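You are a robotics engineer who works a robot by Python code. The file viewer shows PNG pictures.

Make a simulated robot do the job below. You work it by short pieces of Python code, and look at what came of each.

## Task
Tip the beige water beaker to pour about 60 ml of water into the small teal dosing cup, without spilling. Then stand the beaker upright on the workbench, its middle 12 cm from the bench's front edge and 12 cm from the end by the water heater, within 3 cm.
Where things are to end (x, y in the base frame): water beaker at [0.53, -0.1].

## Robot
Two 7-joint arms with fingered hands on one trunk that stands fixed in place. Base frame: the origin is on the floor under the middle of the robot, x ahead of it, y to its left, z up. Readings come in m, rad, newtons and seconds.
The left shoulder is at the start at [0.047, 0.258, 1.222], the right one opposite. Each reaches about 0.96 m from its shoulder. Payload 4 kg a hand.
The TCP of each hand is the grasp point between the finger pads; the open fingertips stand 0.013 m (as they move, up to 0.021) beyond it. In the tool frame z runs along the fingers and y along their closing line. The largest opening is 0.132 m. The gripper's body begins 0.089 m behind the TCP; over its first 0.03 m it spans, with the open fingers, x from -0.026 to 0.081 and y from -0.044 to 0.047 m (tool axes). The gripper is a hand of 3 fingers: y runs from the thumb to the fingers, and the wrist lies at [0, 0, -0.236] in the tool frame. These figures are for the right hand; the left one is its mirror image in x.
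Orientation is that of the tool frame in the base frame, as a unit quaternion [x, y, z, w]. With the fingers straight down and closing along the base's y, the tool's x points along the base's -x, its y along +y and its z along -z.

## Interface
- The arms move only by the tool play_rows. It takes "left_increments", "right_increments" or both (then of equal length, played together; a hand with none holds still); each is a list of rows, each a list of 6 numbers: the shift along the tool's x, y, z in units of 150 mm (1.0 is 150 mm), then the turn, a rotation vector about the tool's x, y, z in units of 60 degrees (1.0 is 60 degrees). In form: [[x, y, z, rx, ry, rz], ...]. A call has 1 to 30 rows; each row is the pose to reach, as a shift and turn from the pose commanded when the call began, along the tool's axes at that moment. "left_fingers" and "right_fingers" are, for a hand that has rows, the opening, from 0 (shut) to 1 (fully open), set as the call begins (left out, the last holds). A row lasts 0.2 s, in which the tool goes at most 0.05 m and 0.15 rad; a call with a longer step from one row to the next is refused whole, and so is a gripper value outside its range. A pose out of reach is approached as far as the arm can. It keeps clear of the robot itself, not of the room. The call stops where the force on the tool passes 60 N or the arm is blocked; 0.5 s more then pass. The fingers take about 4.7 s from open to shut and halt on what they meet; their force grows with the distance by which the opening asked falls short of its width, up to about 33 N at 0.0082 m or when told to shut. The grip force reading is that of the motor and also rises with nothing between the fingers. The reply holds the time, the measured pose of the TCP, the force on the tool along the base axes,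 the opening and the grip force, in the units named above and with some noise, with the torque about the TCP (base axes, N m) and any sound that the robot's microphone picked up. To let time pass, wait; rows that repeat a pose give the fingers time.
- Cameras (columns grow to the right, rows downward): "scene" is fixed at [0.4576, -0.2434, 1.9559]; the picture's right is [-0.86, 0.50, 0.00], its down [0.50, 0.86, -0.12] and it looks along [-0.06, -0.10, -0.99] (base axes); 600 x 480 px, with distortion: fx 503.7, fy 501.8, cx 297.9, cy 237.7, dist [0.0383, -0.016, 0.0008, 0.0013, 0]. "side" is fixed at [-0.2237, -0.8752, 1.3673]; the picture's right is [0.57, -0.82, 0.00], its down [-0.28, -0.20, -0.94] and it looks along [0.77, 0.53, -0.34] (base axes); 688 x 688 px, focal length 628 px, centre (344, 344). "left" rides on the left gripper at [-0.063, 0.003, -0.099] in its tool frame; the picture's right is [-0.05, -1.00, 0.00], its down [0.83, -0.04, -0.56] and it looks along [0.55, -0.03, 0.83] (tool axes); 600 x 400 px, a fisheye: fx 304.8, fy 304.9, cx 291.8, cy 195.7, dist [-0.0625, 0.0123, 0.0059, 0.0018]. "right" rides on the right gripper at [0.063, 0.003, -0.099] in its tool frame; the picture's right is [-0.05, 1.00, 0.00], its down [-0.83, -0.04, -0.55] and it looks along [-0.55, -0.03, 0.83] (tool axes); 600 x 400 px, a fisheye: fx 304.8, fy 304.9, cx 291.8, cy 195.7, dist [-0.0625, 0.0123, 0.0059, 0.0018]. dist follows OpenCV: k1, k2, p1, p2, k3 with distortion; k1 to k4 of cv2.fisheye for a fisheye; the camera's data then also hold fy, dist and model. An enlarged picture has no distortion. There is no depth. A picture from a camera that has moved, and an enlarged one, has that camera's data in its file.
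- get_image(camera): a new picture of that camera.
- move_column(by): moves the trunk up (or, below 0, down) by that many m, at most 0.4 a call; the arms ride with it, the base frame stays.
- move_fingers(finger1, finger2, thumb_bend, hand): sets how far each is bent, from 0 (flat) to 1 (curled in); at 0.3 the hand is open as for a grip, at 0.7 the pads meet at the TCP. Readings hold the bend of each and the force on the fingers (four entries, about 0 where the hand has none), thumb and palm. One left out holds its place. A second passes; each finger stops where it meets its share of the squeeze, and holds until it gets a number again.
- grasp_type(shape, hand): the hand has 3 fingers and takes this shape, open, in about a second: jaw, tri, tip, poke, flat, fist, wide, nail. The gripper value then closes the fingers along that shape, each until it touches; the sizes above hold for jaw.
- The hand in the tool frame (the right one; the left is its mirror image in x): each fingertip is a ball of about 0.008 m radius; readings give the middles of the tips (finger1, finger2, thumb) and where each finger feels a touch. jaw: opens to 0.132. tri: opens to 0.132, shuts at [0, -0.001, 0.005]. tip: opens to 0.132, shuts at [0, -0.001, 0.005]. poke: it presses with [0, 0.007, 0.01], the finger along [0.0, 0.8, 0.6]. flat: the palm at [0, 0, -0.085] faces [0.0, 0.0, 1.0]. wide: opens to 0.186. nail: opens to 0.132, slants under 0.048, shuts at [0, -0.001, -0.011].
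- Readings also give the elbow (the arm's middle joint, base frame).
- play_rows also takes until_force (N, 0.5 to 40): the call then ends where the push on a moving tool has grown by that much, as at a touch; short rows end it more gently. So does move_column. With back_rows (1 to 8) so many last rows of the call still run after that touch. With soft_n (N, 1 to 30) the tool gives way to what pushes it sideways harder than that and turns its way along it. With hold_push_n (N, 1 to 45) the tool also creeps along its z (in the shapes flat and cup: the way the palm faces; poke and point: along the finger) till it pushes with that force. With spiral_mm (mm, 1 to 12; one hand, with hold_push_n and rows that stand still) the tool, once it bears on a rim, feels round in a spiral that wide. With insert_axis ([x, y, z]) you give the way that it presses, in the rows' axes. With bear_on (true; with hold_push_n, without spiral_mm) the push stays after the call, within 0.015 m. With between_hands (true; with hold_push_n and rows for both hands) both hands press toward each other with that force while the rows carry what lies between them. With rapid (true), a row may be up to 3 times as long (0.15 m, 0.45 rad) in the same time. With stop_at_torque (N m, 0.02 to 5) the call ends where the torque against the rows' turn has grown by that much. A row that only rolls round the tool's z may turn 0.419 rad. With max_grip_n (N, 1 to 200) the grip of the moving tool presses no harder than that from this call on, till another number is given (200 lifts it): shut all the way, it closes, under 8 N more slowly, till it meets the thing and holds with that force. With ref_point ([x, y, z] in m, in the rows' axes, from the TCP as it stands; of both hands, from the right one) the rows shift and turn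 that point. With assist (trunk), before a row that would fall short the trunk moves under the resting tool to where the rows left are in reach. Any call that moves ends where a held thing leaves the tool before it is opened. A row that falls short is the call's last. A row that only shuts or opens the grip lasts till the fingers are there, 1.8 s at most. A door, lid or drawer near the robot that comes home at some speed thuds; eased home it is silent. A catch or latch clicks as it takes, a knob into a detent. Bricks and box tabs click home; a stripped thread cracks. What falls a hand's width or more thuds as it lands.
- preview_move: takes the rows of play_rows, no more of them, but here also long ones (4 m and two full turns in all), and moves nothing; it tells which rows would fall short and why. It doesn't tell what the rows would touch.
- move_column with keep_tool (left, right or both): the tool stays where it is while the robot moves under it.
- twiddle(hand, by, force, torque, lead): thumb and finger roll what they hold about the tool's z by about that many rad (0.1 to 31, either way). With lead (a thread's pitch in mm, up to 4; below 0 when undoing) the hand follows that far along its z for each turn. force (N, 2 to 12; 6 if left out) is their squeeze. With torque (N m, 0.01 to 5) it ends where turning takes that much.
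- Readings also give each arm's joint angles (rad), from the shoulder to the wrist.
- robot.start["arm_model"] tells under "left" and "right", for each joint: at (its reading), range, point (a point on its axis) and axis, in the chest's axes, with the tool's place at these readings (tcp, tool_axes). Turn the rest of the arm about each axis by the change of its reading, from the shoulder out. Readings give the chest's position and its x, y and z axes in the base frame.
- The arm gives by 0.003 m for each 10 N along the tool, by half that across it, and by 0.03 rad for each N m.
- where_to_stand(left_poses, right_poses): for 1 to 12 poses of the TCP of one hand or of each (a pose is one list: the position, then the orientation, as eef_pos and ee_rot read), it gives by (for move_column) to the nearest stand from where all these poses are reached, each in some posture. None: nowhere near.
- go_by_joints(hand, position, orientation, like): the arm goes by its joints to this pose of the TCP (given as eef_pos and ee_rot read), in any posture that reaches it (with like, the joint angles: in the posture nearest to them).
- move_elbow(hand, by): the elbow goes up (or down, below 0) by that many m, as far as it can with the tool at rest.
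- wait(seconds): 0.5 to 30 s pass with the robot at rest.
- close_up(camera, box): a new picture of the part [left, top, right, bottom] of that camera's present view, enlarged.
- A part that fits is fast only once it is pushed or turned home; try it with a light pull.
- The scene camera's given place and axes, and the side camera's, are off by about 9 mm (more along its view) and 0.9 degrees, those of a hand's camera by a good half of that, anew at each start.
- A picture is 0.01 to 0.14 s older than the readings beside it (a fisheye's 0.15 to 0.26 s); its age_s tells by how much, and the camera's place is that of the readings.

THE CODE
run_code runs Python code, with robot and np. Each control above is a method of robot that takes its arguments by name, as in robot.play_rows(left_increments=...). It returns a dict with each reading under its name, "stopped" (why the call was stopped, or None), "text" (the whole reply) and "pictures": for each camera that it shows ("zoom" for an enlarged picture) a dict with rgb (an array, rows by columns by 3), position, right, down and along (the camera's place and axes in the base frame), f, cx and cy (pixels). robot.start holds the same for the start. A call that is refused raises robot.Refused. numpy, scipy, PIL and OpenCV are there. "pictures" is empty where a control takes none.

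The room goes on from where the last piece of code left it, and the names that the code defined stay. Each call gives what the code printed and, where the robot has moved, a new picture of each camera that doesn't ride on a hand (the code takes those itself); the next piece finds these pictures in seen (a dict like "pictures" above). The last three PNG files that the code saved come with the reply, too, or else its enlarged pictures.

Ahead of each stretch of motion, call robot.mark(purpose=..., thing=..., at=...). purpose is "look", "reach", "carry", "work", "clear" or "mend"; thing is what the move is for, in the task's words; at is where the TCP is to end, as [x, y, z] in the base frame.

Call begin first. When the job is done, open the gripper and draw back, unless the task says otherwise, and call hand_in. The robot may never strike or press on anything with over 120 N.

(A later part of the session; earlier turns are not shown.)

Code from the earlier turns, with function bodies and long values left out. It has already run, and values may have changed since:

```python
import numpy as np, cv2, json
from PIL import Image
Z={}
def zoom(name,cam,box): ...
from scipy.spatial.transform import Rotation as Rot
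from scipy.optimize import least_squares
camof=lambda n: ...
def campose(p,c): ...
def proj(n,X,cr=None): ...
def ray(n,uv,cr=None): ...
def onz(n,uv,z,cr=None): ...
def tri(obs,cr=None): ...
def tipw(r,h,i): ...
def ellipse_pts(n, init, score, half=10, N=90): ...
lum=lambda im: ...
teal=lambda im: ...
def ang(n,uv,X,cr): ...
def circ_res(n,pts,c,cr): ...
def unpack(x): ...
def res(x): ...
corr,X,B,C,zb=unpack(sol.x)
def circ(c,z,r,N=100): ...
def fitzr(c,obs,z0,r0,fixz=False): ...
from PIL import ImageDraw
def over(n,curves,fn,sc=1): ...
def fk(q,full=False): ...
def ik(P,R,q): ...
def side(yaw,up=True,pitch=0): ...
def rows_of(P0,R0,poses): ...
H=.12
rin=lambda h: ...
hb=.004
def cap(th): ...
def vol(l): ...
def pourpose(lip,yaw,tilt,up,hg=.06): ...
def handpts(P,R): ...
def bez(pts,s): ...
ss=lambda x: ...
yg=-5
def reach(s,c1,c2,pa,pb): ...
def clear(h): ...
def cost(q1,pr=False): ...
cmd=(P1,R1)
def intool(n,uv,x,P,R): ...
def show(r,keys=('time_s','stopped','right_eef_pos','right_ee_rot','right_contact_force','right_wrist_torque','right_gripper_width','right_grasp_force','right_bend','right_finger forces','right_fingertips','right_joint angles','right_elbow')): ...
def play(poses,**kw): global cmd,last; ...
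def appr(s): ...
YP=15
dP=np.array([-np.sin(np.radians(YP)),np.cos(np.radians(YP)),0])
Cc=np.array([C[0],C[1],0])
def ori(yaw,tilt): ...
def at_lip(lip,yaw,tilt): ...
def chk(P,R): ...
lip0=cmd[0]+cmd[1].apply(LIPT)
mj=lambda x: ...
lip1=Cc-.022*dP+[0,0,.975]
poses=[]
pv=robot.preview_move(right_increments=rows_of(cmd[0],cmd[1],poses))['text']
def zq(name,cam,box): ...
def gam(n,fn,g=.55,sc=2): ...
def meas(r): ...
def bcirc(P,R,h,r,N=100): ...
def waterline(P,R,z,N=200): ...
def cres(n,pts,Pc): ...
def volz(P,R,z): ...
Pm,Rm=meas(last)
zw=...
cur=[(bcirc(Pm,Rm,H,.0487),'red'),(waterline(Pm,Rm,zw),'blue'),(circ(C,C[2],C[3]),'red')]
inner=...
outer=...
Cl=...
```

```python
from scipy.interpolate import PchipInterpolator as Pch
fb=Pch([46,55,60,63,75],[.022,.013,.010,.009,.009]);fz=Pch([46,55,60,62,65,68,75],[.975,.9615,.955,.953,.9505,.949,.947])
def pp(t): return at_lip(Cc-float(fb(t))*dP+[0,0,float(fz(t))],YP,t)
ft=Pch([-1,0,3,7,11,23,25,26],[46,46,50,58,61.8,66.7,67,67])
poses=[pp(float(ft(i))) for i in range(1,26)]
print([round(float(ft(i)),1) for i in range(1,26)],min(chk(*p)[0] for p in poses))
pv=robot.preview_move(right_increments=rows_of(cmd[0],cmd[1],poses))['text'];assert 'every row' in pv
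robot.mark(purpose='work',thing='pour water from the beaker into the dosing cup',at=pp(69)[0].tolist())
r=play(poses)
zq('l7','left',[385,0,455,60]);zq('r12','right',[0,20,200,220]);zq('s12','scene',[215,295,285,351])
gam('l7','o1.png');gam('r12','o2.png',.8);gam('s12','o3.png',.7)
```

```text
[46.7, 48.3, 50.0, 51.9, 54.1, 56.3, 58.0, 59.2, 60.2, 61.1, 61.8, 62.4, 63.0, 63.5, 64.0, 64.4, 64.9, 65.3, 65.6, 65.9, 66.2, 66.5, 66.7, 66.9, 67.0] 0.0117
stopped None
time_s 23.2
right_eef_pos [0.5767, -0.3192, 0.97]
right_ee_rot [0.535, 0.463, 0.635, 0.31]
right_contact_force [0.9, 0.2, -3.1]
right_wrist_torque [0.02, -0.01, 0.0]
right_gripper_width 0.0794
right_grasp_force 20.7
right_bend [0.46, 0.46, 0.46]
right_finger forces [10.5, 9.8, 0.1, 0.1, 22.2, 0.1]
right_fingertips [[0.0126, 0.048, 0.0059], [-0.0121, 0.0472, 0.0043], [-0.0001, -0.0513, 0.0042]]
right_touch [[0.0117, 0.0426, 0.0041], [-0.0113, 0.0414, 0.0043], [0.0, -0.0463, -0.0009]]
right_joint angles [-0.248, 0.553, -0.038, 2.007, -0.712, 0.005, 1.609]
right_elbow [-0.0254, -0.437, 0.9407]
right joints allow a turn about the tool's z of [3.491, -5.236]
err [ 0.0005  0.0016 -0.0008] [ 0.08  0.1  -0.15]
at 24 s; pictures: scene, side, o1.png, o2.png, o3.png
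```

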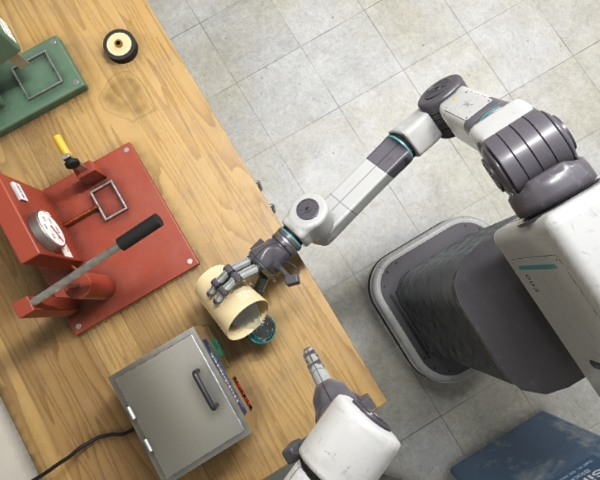

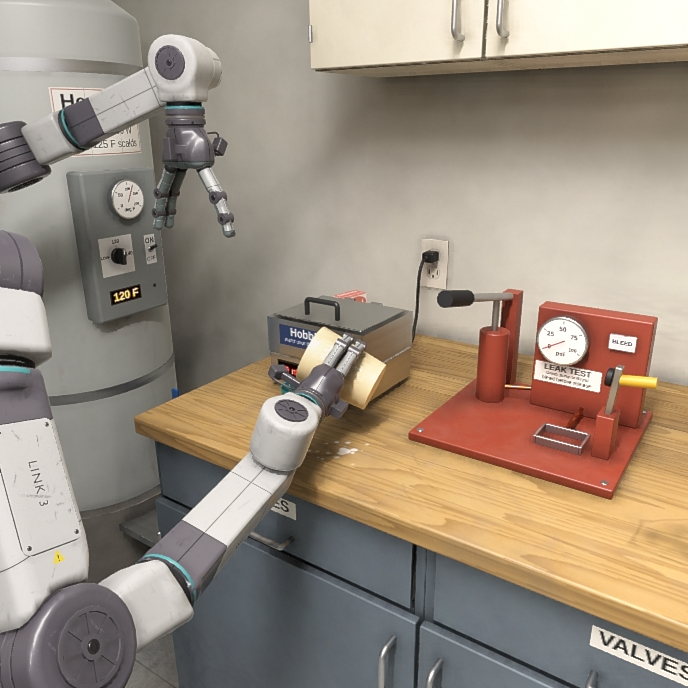

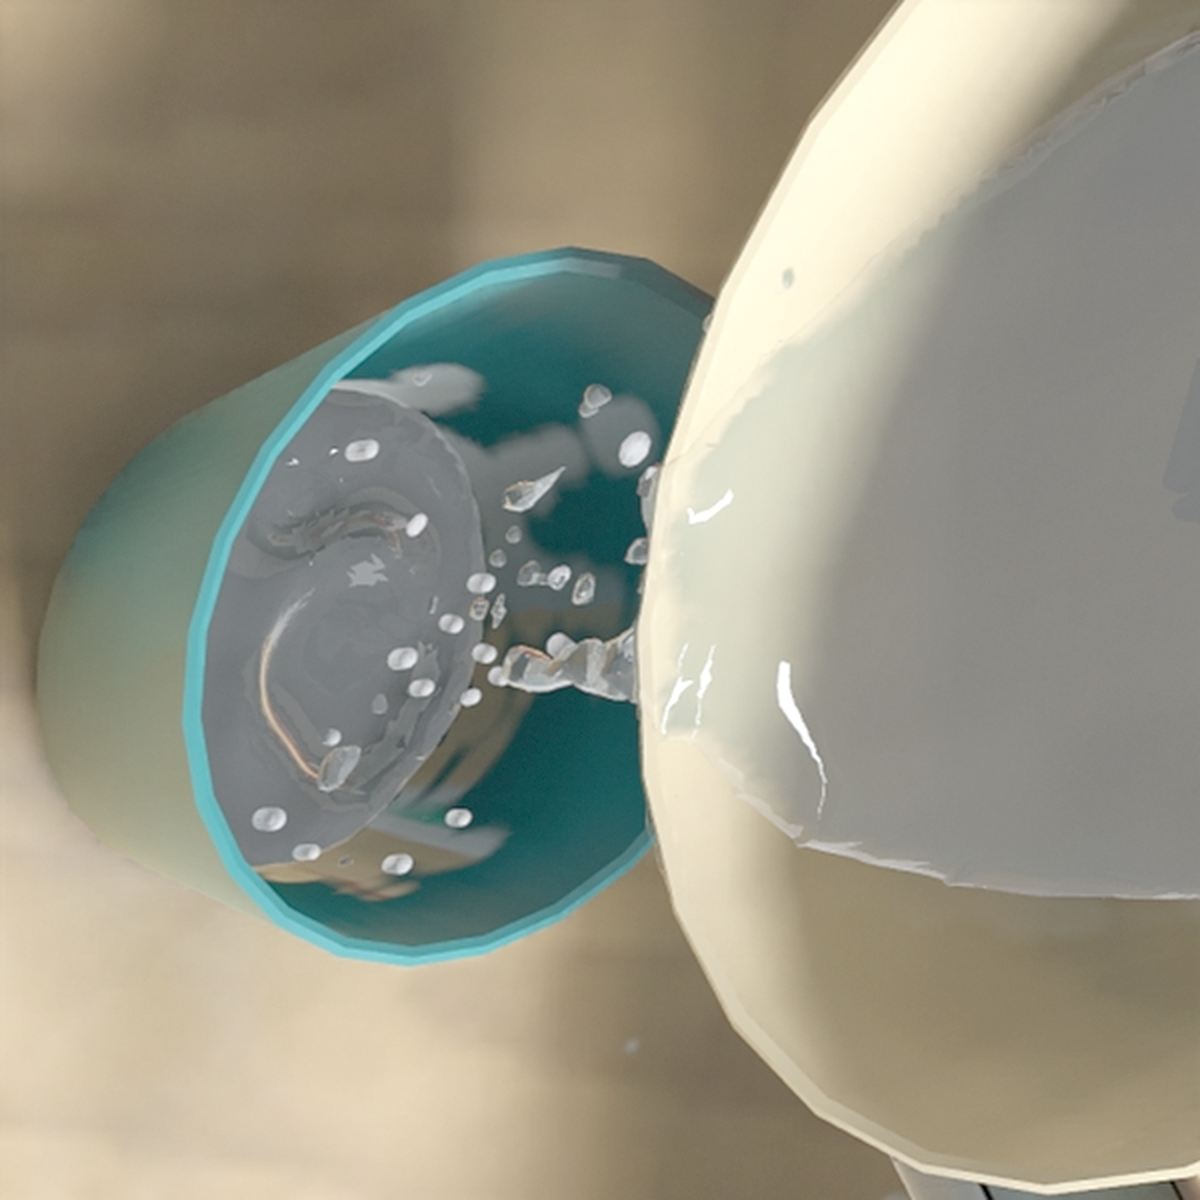

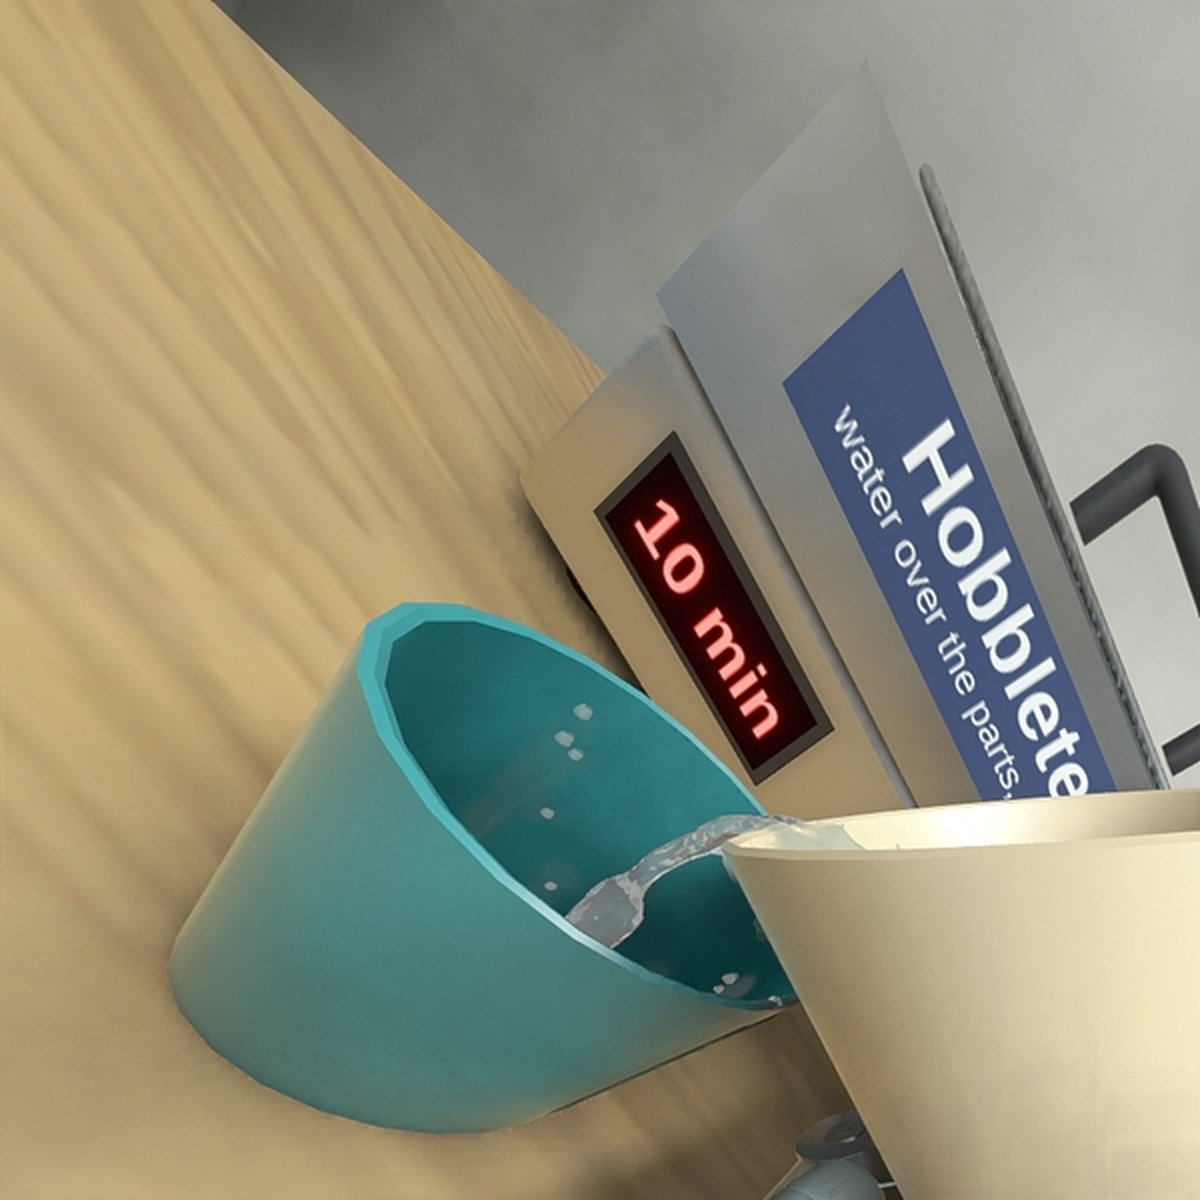

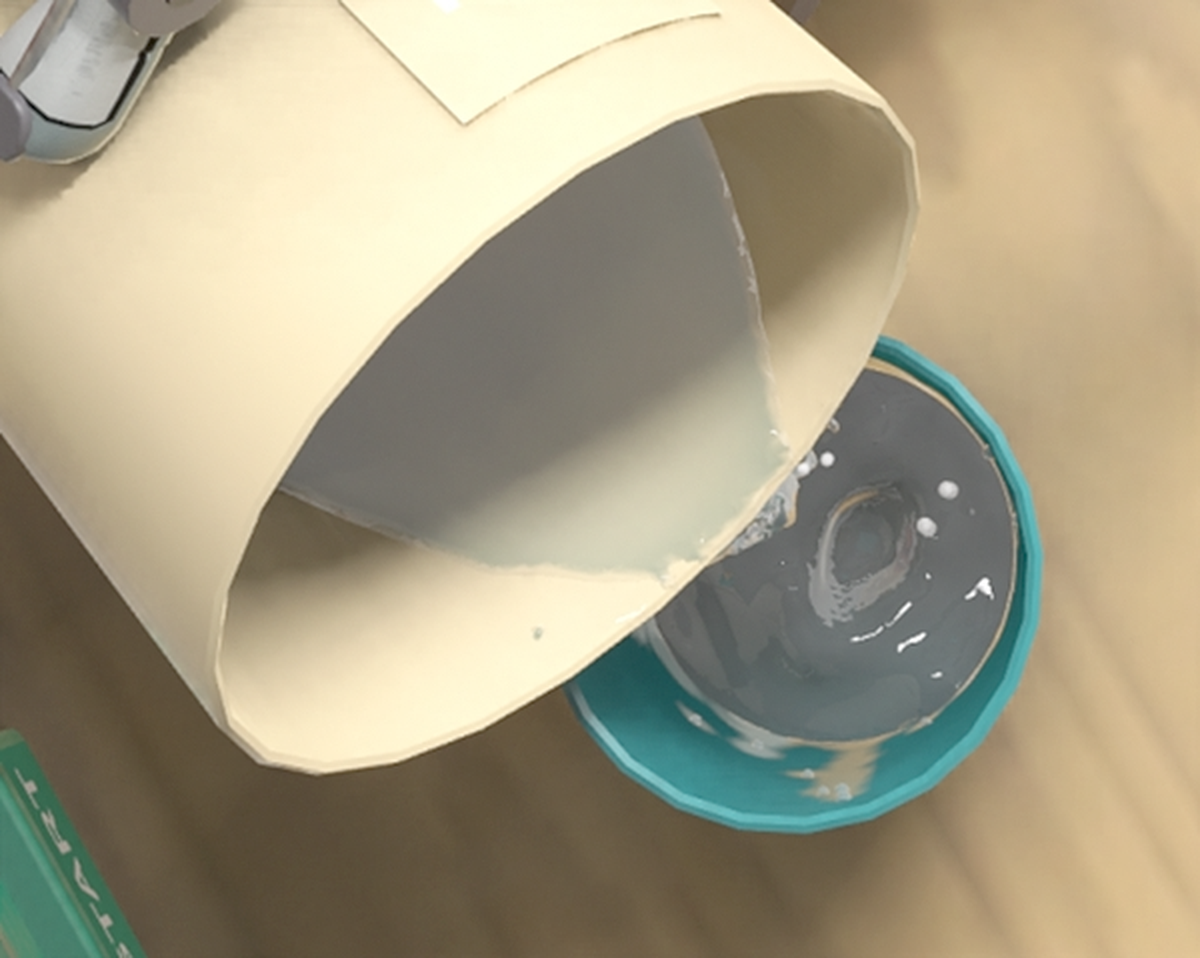

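```python
rc=lambda z:.0226+(.028-.0226)*(z-.86)/.069
def cvol(z): h=np.linspace(.863,z,100);return np.trapezoid(np.pi*rc(h)**2,h)*1e6
def clev(n,pts):
    s=least_squares(lambda z:circ_res(n,np.array(pts,float),[Cl[0],Cl[1],z[0],rc(z[0])],corr),[.88],x_scale=.001);return s.x[0].round(4),round(cvol(s.x[0]),1),s.fun.round(1)
from scipy.optimize import brentq
zv=lambda v:brentq(lambda z:cvol(z)-v,.863,.93)
def gauge(n,fn,vs=(20,40,50,60,70)):
    a=(255*(Z[n]['rgb']/255.)**.55).astype(np.uint8);im=Image.fromarray(a).resize((a.shape[1]*2,a.shape[0]*2),Image.LANCZOS);d=ImageDraw.Draw(im)
    for v in vs:
        for u,w in proj(n,circ(Cl,zv(v),rc(zv(v)),50))*2:d.ellipse([u-1,w-1,u+1,w+1],fill='red' if v==60 else 'yellow')
    for u,w in proj(n,circ(Cl,.929,.03,50))*2:d.ellipse([u-1,w-1,u+1,w+1],fill='blue')
    im.save(fn)
zq('l8','left',[385,0,455,60]);zq('r13','right',[0,40,220,260])
print(clev('l7',np.array([(370,388),(420,412),(465,465),(483,540),(480,650),(445,740),(380,815),(300,858)])/2))
gauge('l8','o1.png');gam('r13','o2.png',.8)
```

```text
(np.float64(0.8718), np.float64(14.8), array([ 1.3,  1.7,  1.4,  3.2, -0.9, -3.5, -3.4, -1.5]))
at 27 s; pictures: o1.png, o2.png
```

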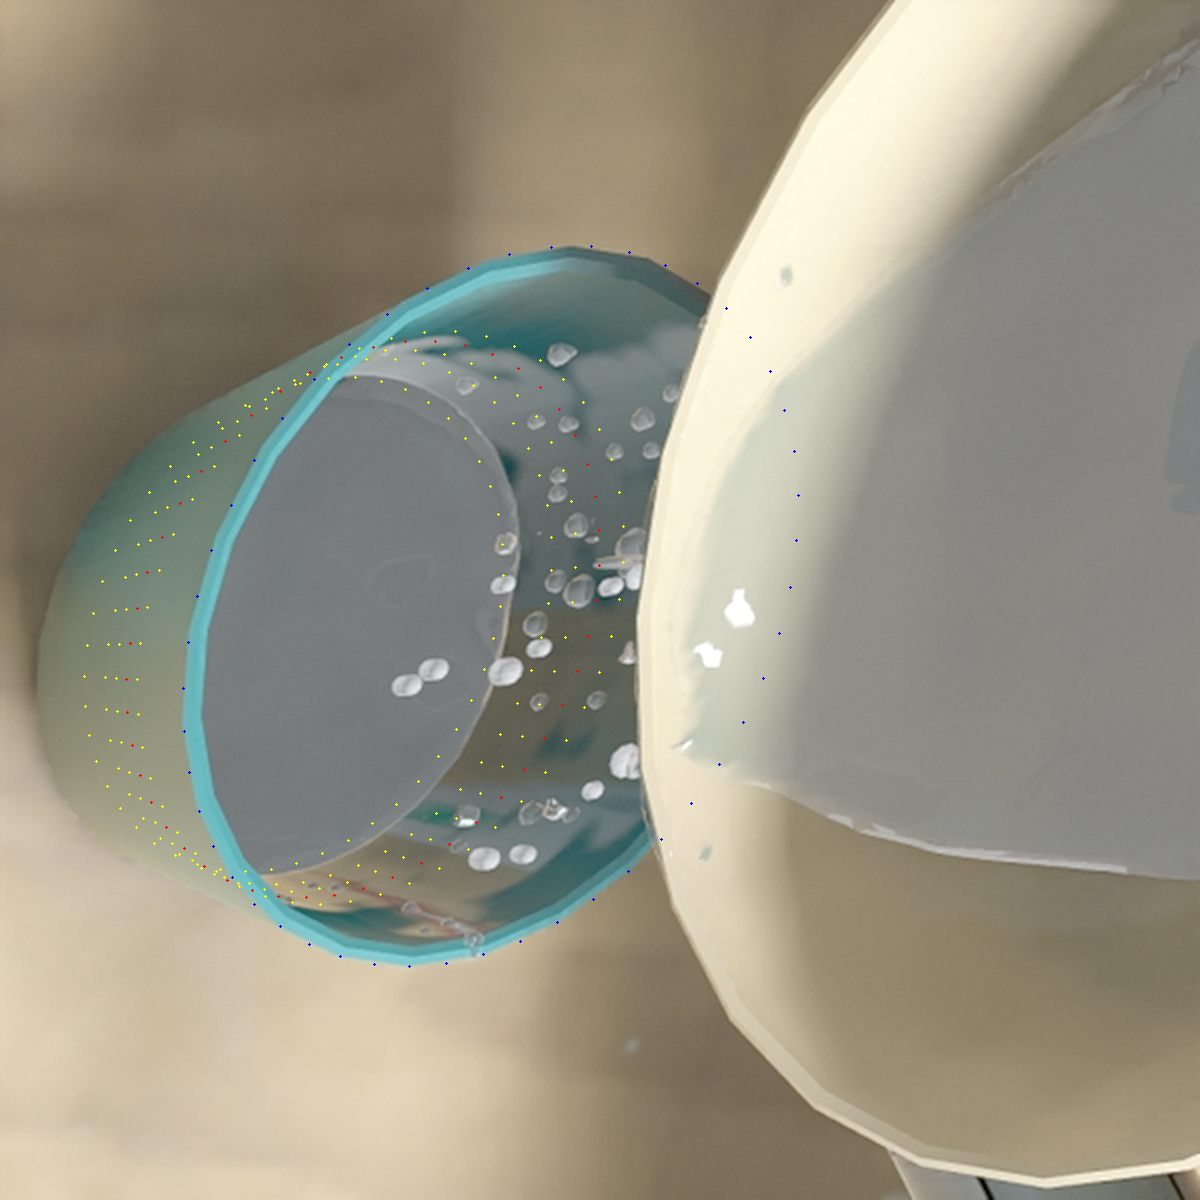

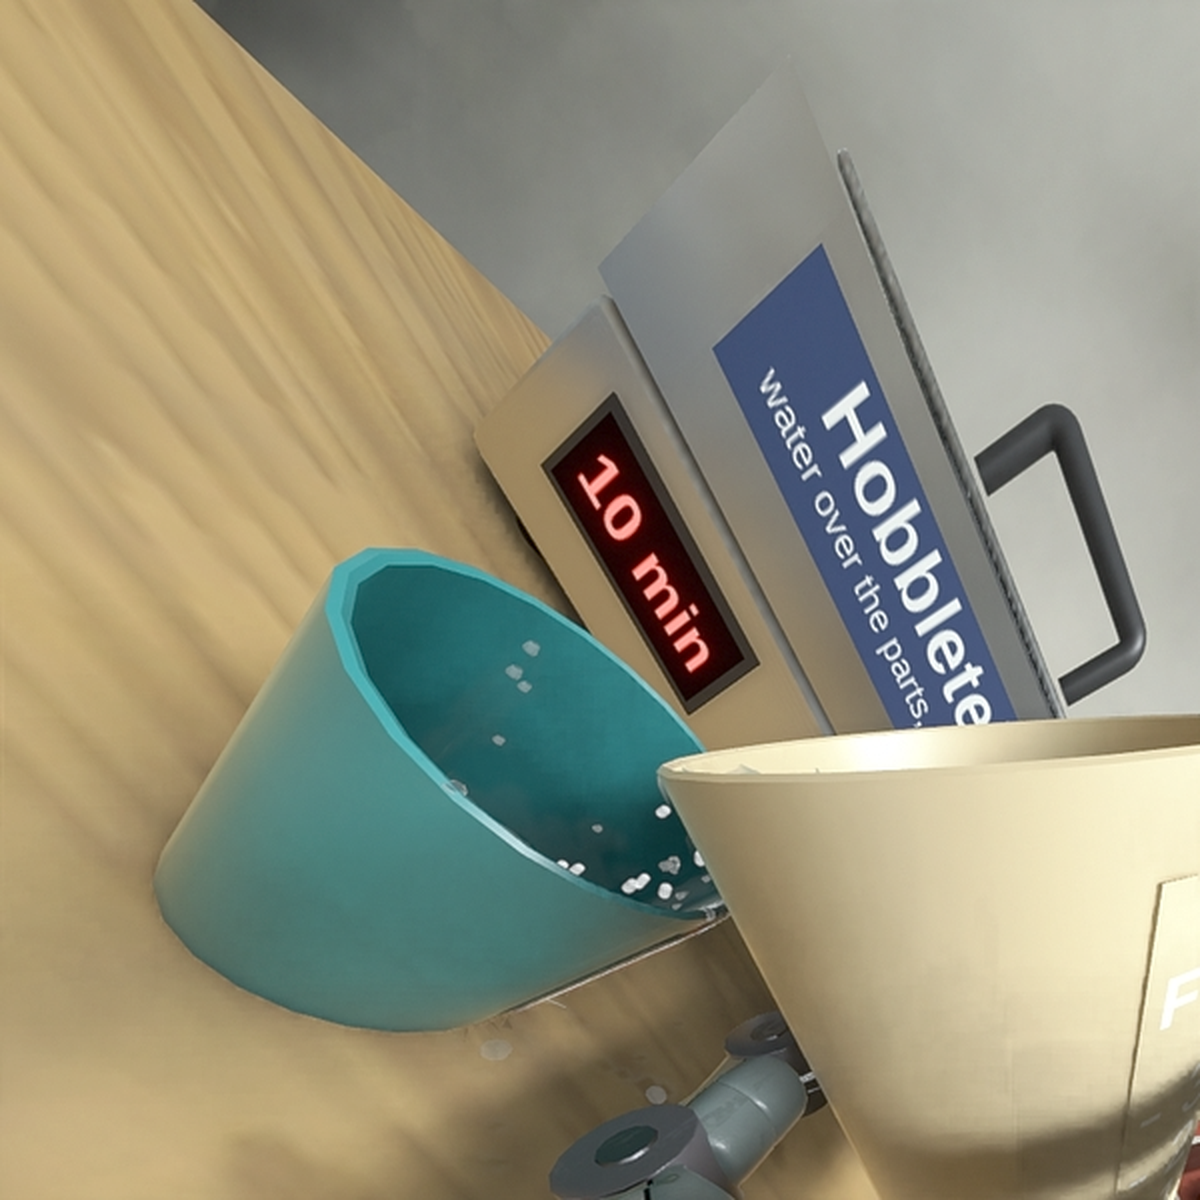

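```python
zq('r14','right',[20,110,160,250]);zq('d7','side',[300,390,390,480]);zq('l9','left',[385,0,500,90])
gam('r14','o1.png',.6);gam('d7','o2.png',.7,1);gam('l9','o3.png',.8)
```

```text
at 31 s; pictures: o1.png, o2.png, o3.png
```

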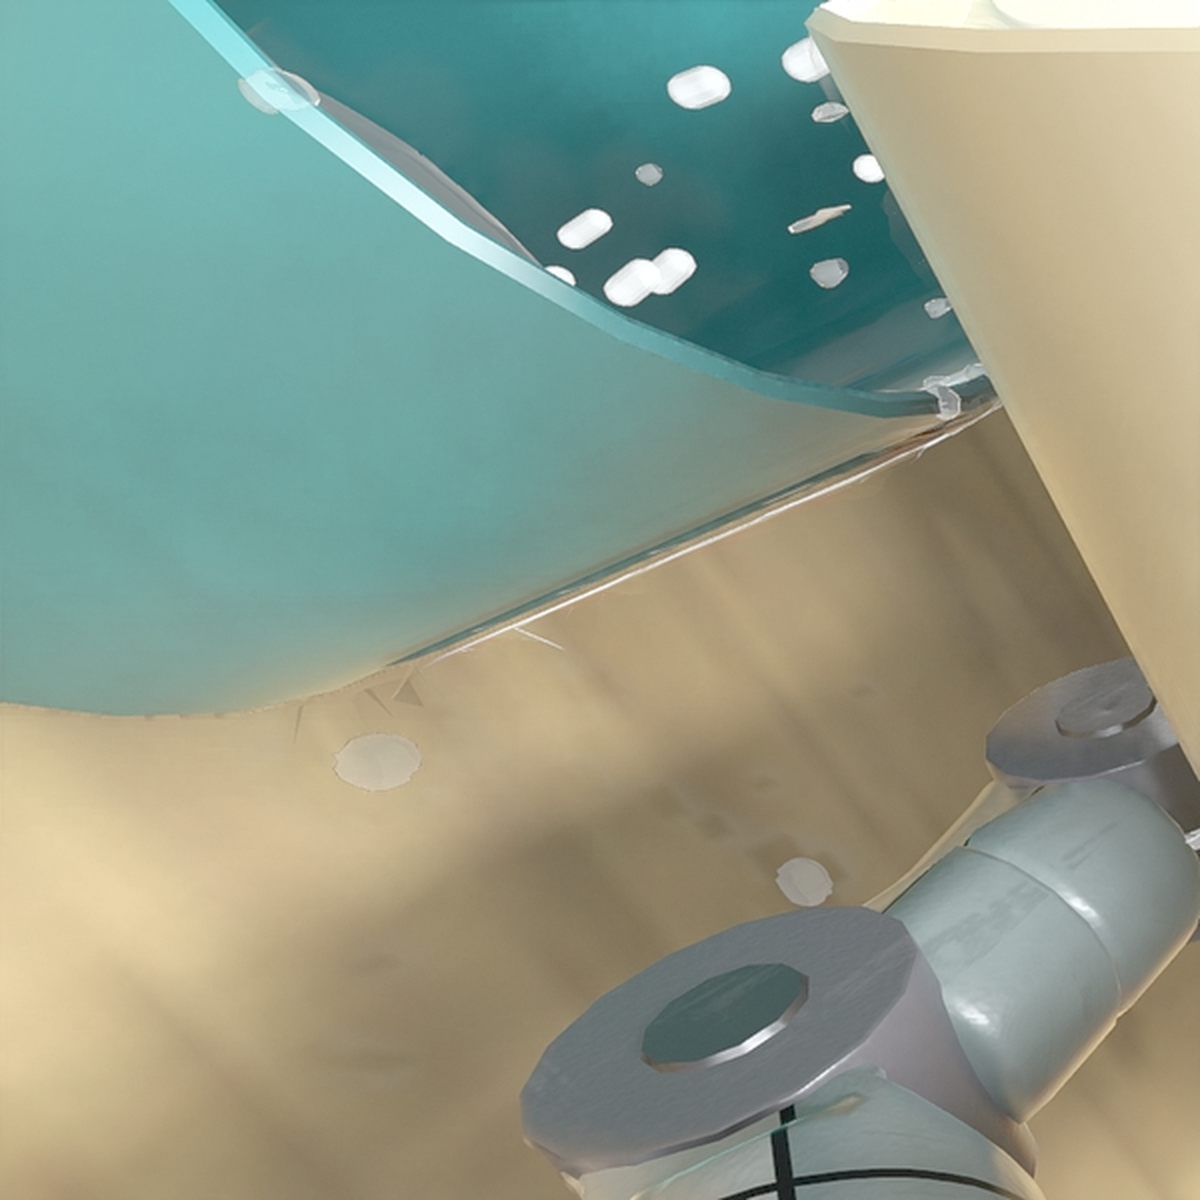

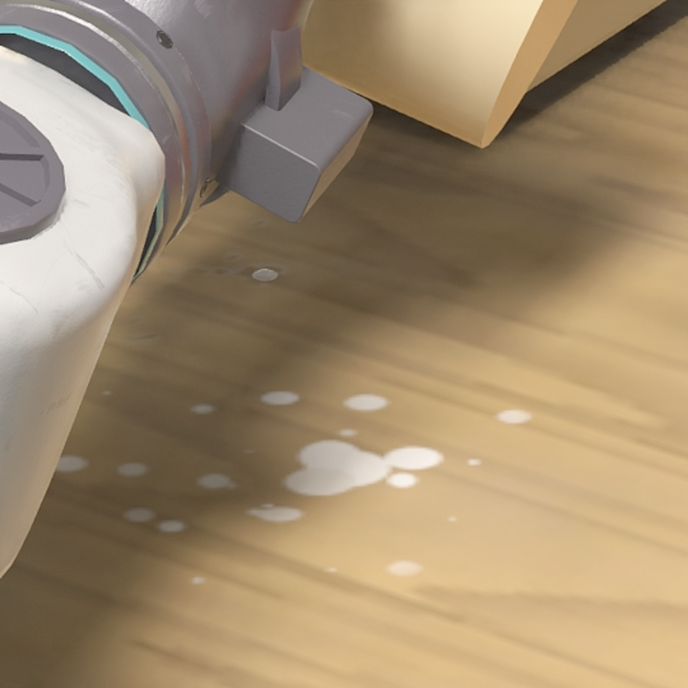

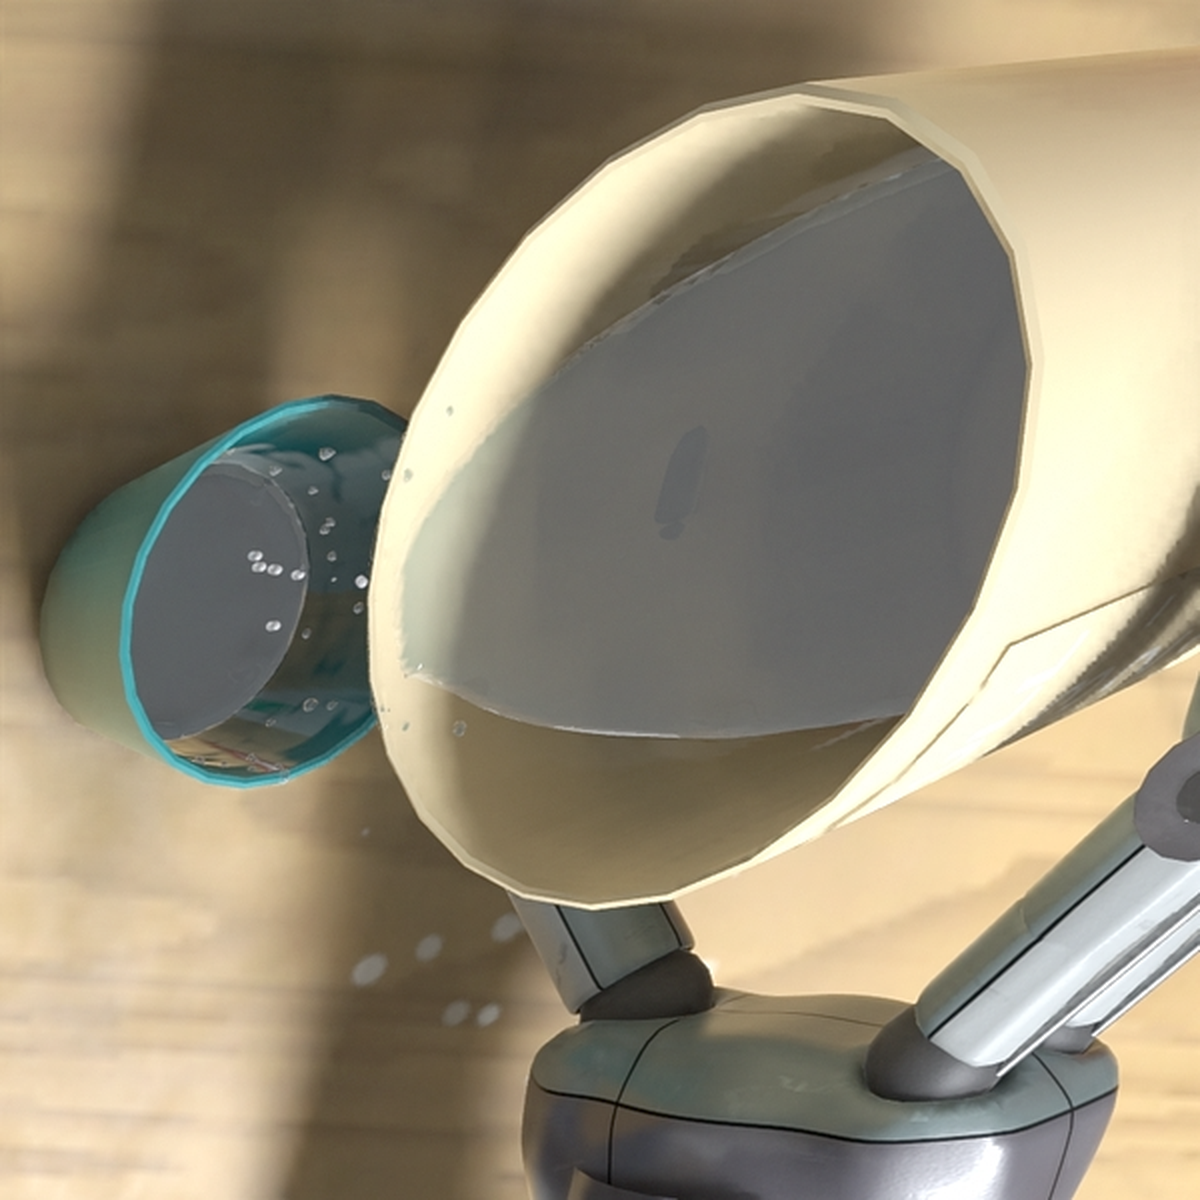

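```python
poses=[];N=15
for i in range(1,N+1):
    t=67+3.5*(.5*ss((i-1)/(N-1))+.5*(i-1)/(N-1));b=.009-.009*ss(i/4);z=float(fz(67))-.0015*ss((i-4)/(N-4))
    poses.append(at_lip(Cc-b*dP+[0,0,z],YP,t))
mc=min(chk(*p)[0] for p in poses);assert mc>.006,mc
robot.mark(purpose='work',thing='pour water from the beaker into the dosing cup',at=poses[-1][0].tolist())
r=play(poses)
zq('r15','right',[0,40,220,260])
w=robot.wait(seconds=1.5)
zq('l10','left',[385,0,455,60])
print(mc,w['time_s'],'before',clev('l9',np.array([(230,463),(270,478),(295,510),(308,560),(300,620),(275,670),(235,712),(185,738)])/2))
gauge('l10','o1.png');gam('r15','o2.png',.8)
```

```text
stopped None
time_s 33.9
right_eef_pos [0.5745, -0.3106, 0.9758]
right_ee_rot [0.522, 0.479, 0.625, 0.328]
right_contact_force [-0.7, -0.4, -2.0]
right_wrist_torque [0.0, -0.01, 0.02]
right_gripper_width 0.0794
right_grasp_force 19.6
right_bend [0.46, 0.46, 0.46]
right_finger forces [10.6, 9.8, 0.0, 0.1, 22.1, 0.0]
right_fingertips [[0.0126, 0.048, 0.0059], [-0.0121, 0.0472, 0.0043], [-0.0001, -0.0513, 0.0042]]
right_touch [[0.0123, 0.0431, 0.0042], [-0.0112, 0.0421, 0.0044], [-0.0004, -0.0462, -0.0007]]
right_joint angles [-0.25, 0.555, -0.056, 2.028, -0.744, -0.021, 1.578]
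right_elbow [-0.0259, -0.4349, 0.9417]
right joints allow a turn about the tool's z of [3.491, -5.236]
err [0.001  0.0001 0.002 ] [ 0.21  0.28 -0.15]
0.0092 35.6 before (np.float64(0.8803), np.float64(30.0), array([ 0.7,  0. ,  0.4, -0.1, -0.4, -0.2,  0.1, -0.5]))
at 36 s; pictures: scene, side, o1.png, o2.png
```

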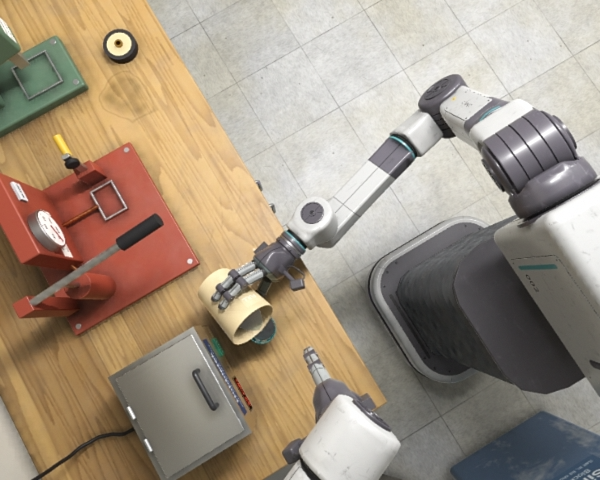

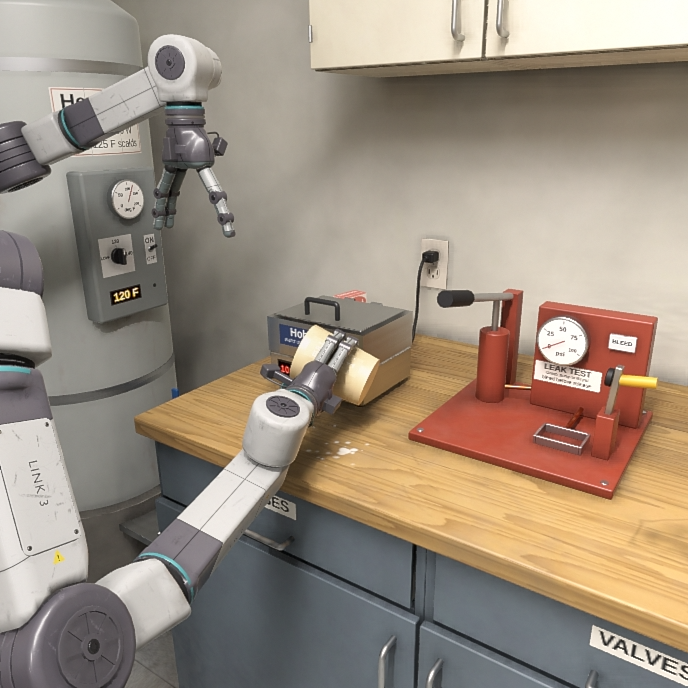

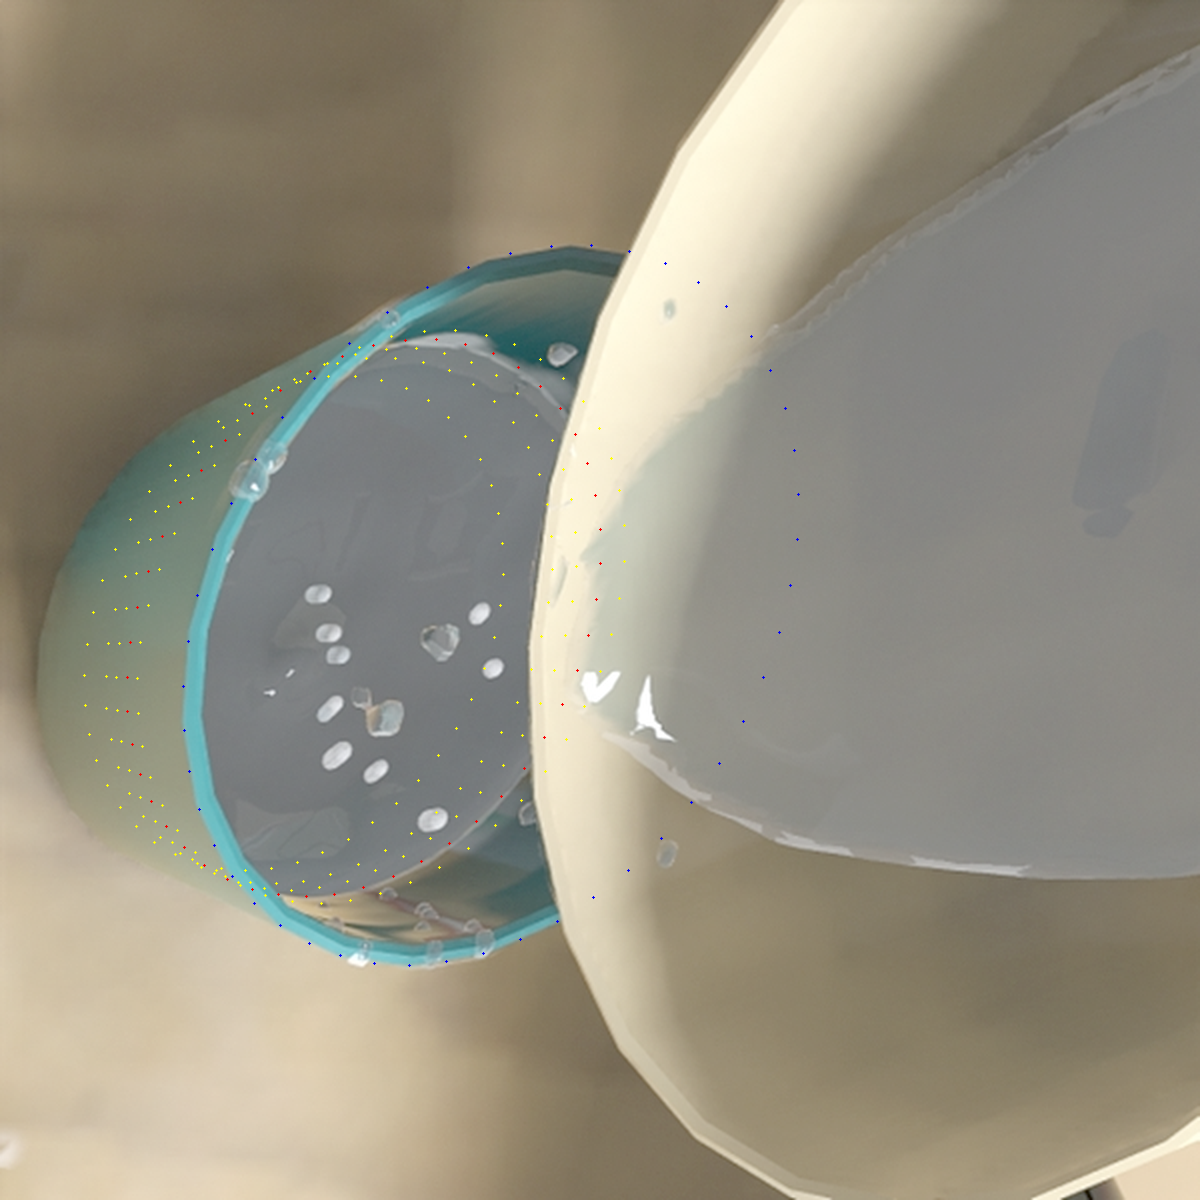

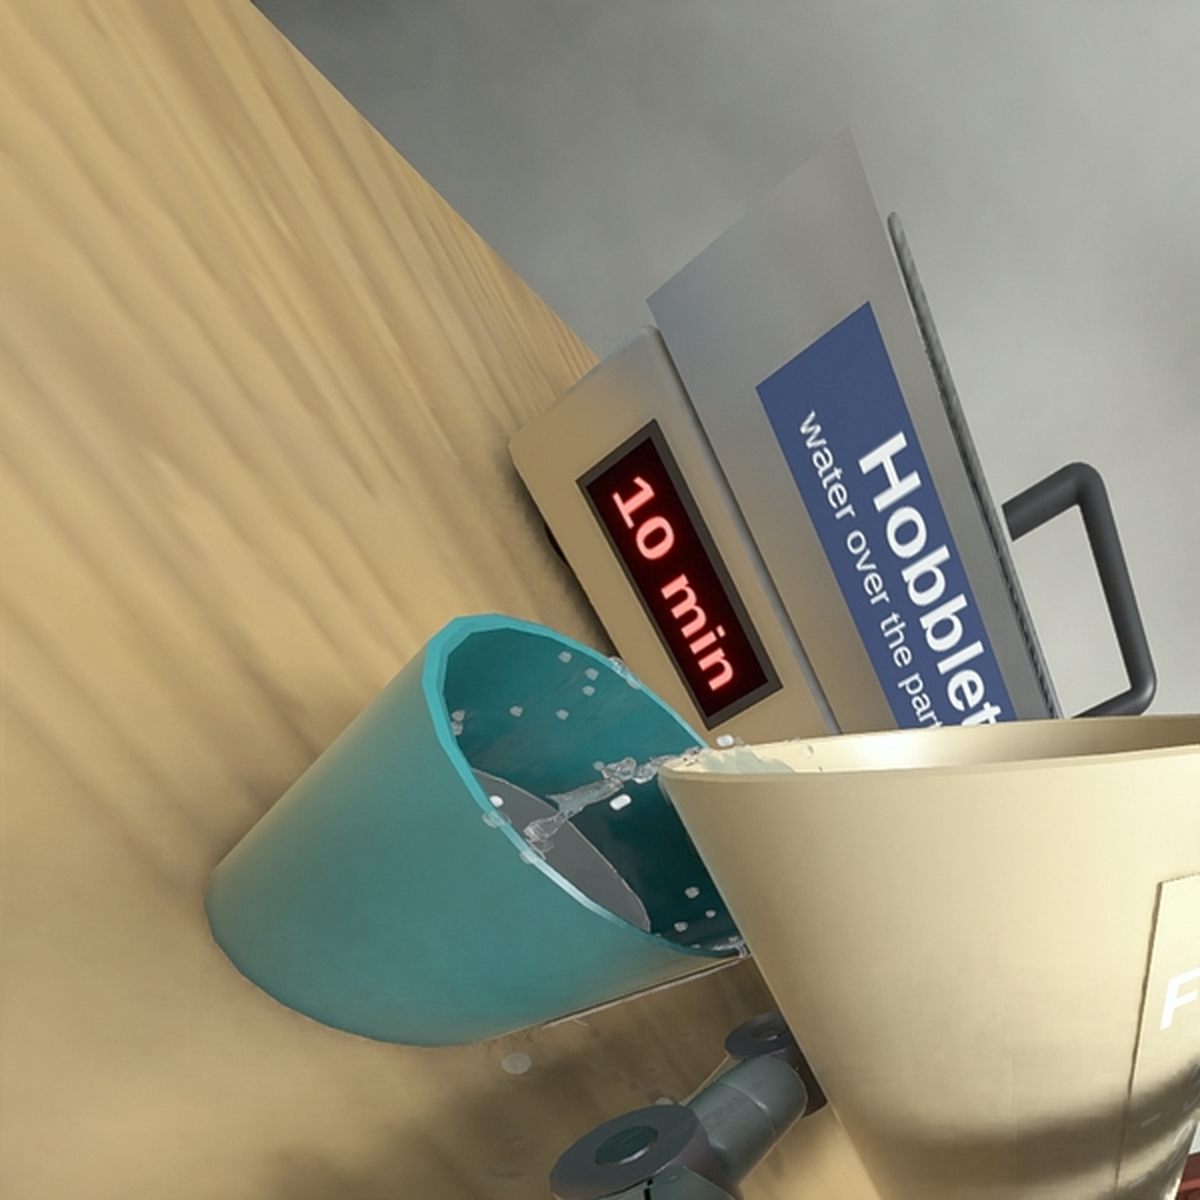

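```python
Pa=cmd[0].copy();N=15
tl=Pch([0,1,4,11,14,15],[70.5,68,52,9,.8,0])
poses=[(Pa+[0,0,(1.02-Pa[2])*ss(i/10)],ori(YP,float(tl(i)))) for i in range(1,N+1)]
mc=min(chk(*p)[0] for p in poses);assert mc>.006,mc
robot.mark(purpose='work',thing='tip the water beaker back upright',at=poses[-1][0].tolist())
r=play(poses);print(mc)
zq('l11','left',[385,0,455,60]);zq('s13','scene',[205,275,305,355]);zq('r16','right',[100,0,460,360])
gauge('l11','o1.png');gam('s13','o2.png',.8);gam('r16','o3.png',1,1)
```

```text
Traceback (most recent call last):
  File "code32", line 5, in <module>
    mc=min(chk(*p)[0] for p in poses);assert mc>.006,mc
                                             ^^^^^^^
AssertionError: 0.0046
at 36 s; pictures: none, as the robot has not moved
```

```python
poses=[(Pa+[0,0,(1.02-Pa[2])*ss(i/7.5)],ori(YP,float(tl(i)))) for i in range(1,N+1)]
mc=min(chk(*p)[0] for p in poses[:9]);assert mc>.006,mc
robot.mark(purpose='work',thing='tip the water beaker back upright',at=poses[-1][0].tolist())
r=play(poses);print(mc)
zq('l11','left',[385,0,455,60]);zq('s13','scene',[205,275,305,355]);zq('r16','right',[100,0,460,360])
gauge('l11','o1.png');gam('s13','o2.png',.8);gam('r16','o3.png',1,1)
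```

```text
Traceback (most recent call last):
  File "code33", line 3, in <module>
    mc=min(chk(*p)[0] for p in poses[:9]);assert mc>.006,mc
                                                 ^^^^^^^
AssertionError: 0.0038
at 36 s; pictures: none, as the robot has not moved
```

```python
poses=[(Pa-.025*dP*ss(i/6)+[0,0,(1.02-Pa[2])*ss(i/14)],ori(YP,float(tl(i)))) for i in range(1,N+1)]
cs=[float(chk(*p)[0]) for p in poses];print(cs);assert min(cs)>.007
robot.mark(purpose='work',thing='tip the water beaker back upright',at=poses[-1][0].tolist())
r=play(poses)
zq('l11','left',[385,0,455,60]);zq('s13','scene',[195,255,315,351]);zq('r16','right',[100,0,460,360])
gauge('l11','o1.png');gam('s13','o2.png',.8);gam('r16','o3.png',1,1)
```

```text
[0.0101, 0.0098, 0.0099, 0.0137, 0.0215, 0.0265, 0.0278, 0.0347, 0.0442, 0.0443, 0.042, 0.0414, 0.0413, 0.0413, 0.0412]
stopped None
time_s 39.4
right_eef_pos [0.5791, -0.3346, 1.0206]
right_ee_rot [0.702, 0.091, 0.7, -0.094]
right_contact_force [0.3, -0.9, -2.5]
right_wrist_torque [0.03, -0.01, 0.01]
right_gripper_width 0.0797
right_grasp_force 20.0
right_bend [0.45, 0.46, 0.46]
right_finger forces [11.1, 10.8, 0.1, 0.0, 21.8, 0.0]
right_fingertips [[0.0123, 0.0489, 0.0048], [-0.0121, 0.0472, 0.0043], [0.0003, -0.0514, 0.0041]]
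right_touch [[0.0118, 0.0439, 0.0042], [-0.011, 0.0419, 0.005], [-0.0008, -0.0459, -0.001]]
right_joint angles [-0.248, 0.637, -0.01, 2.197, -0.023, -0.185, 2.18]
right_elbow [-0.0201, -0.459, 0.9557]
right joints allow a turn about the tool's z of [2.094, -6.283]
err [-0.0009  0.0003  0.0006] [0.22 0.19 0.03]
at 39 s; pictures: scene, side, o1.png, o2.png, o3.png
```

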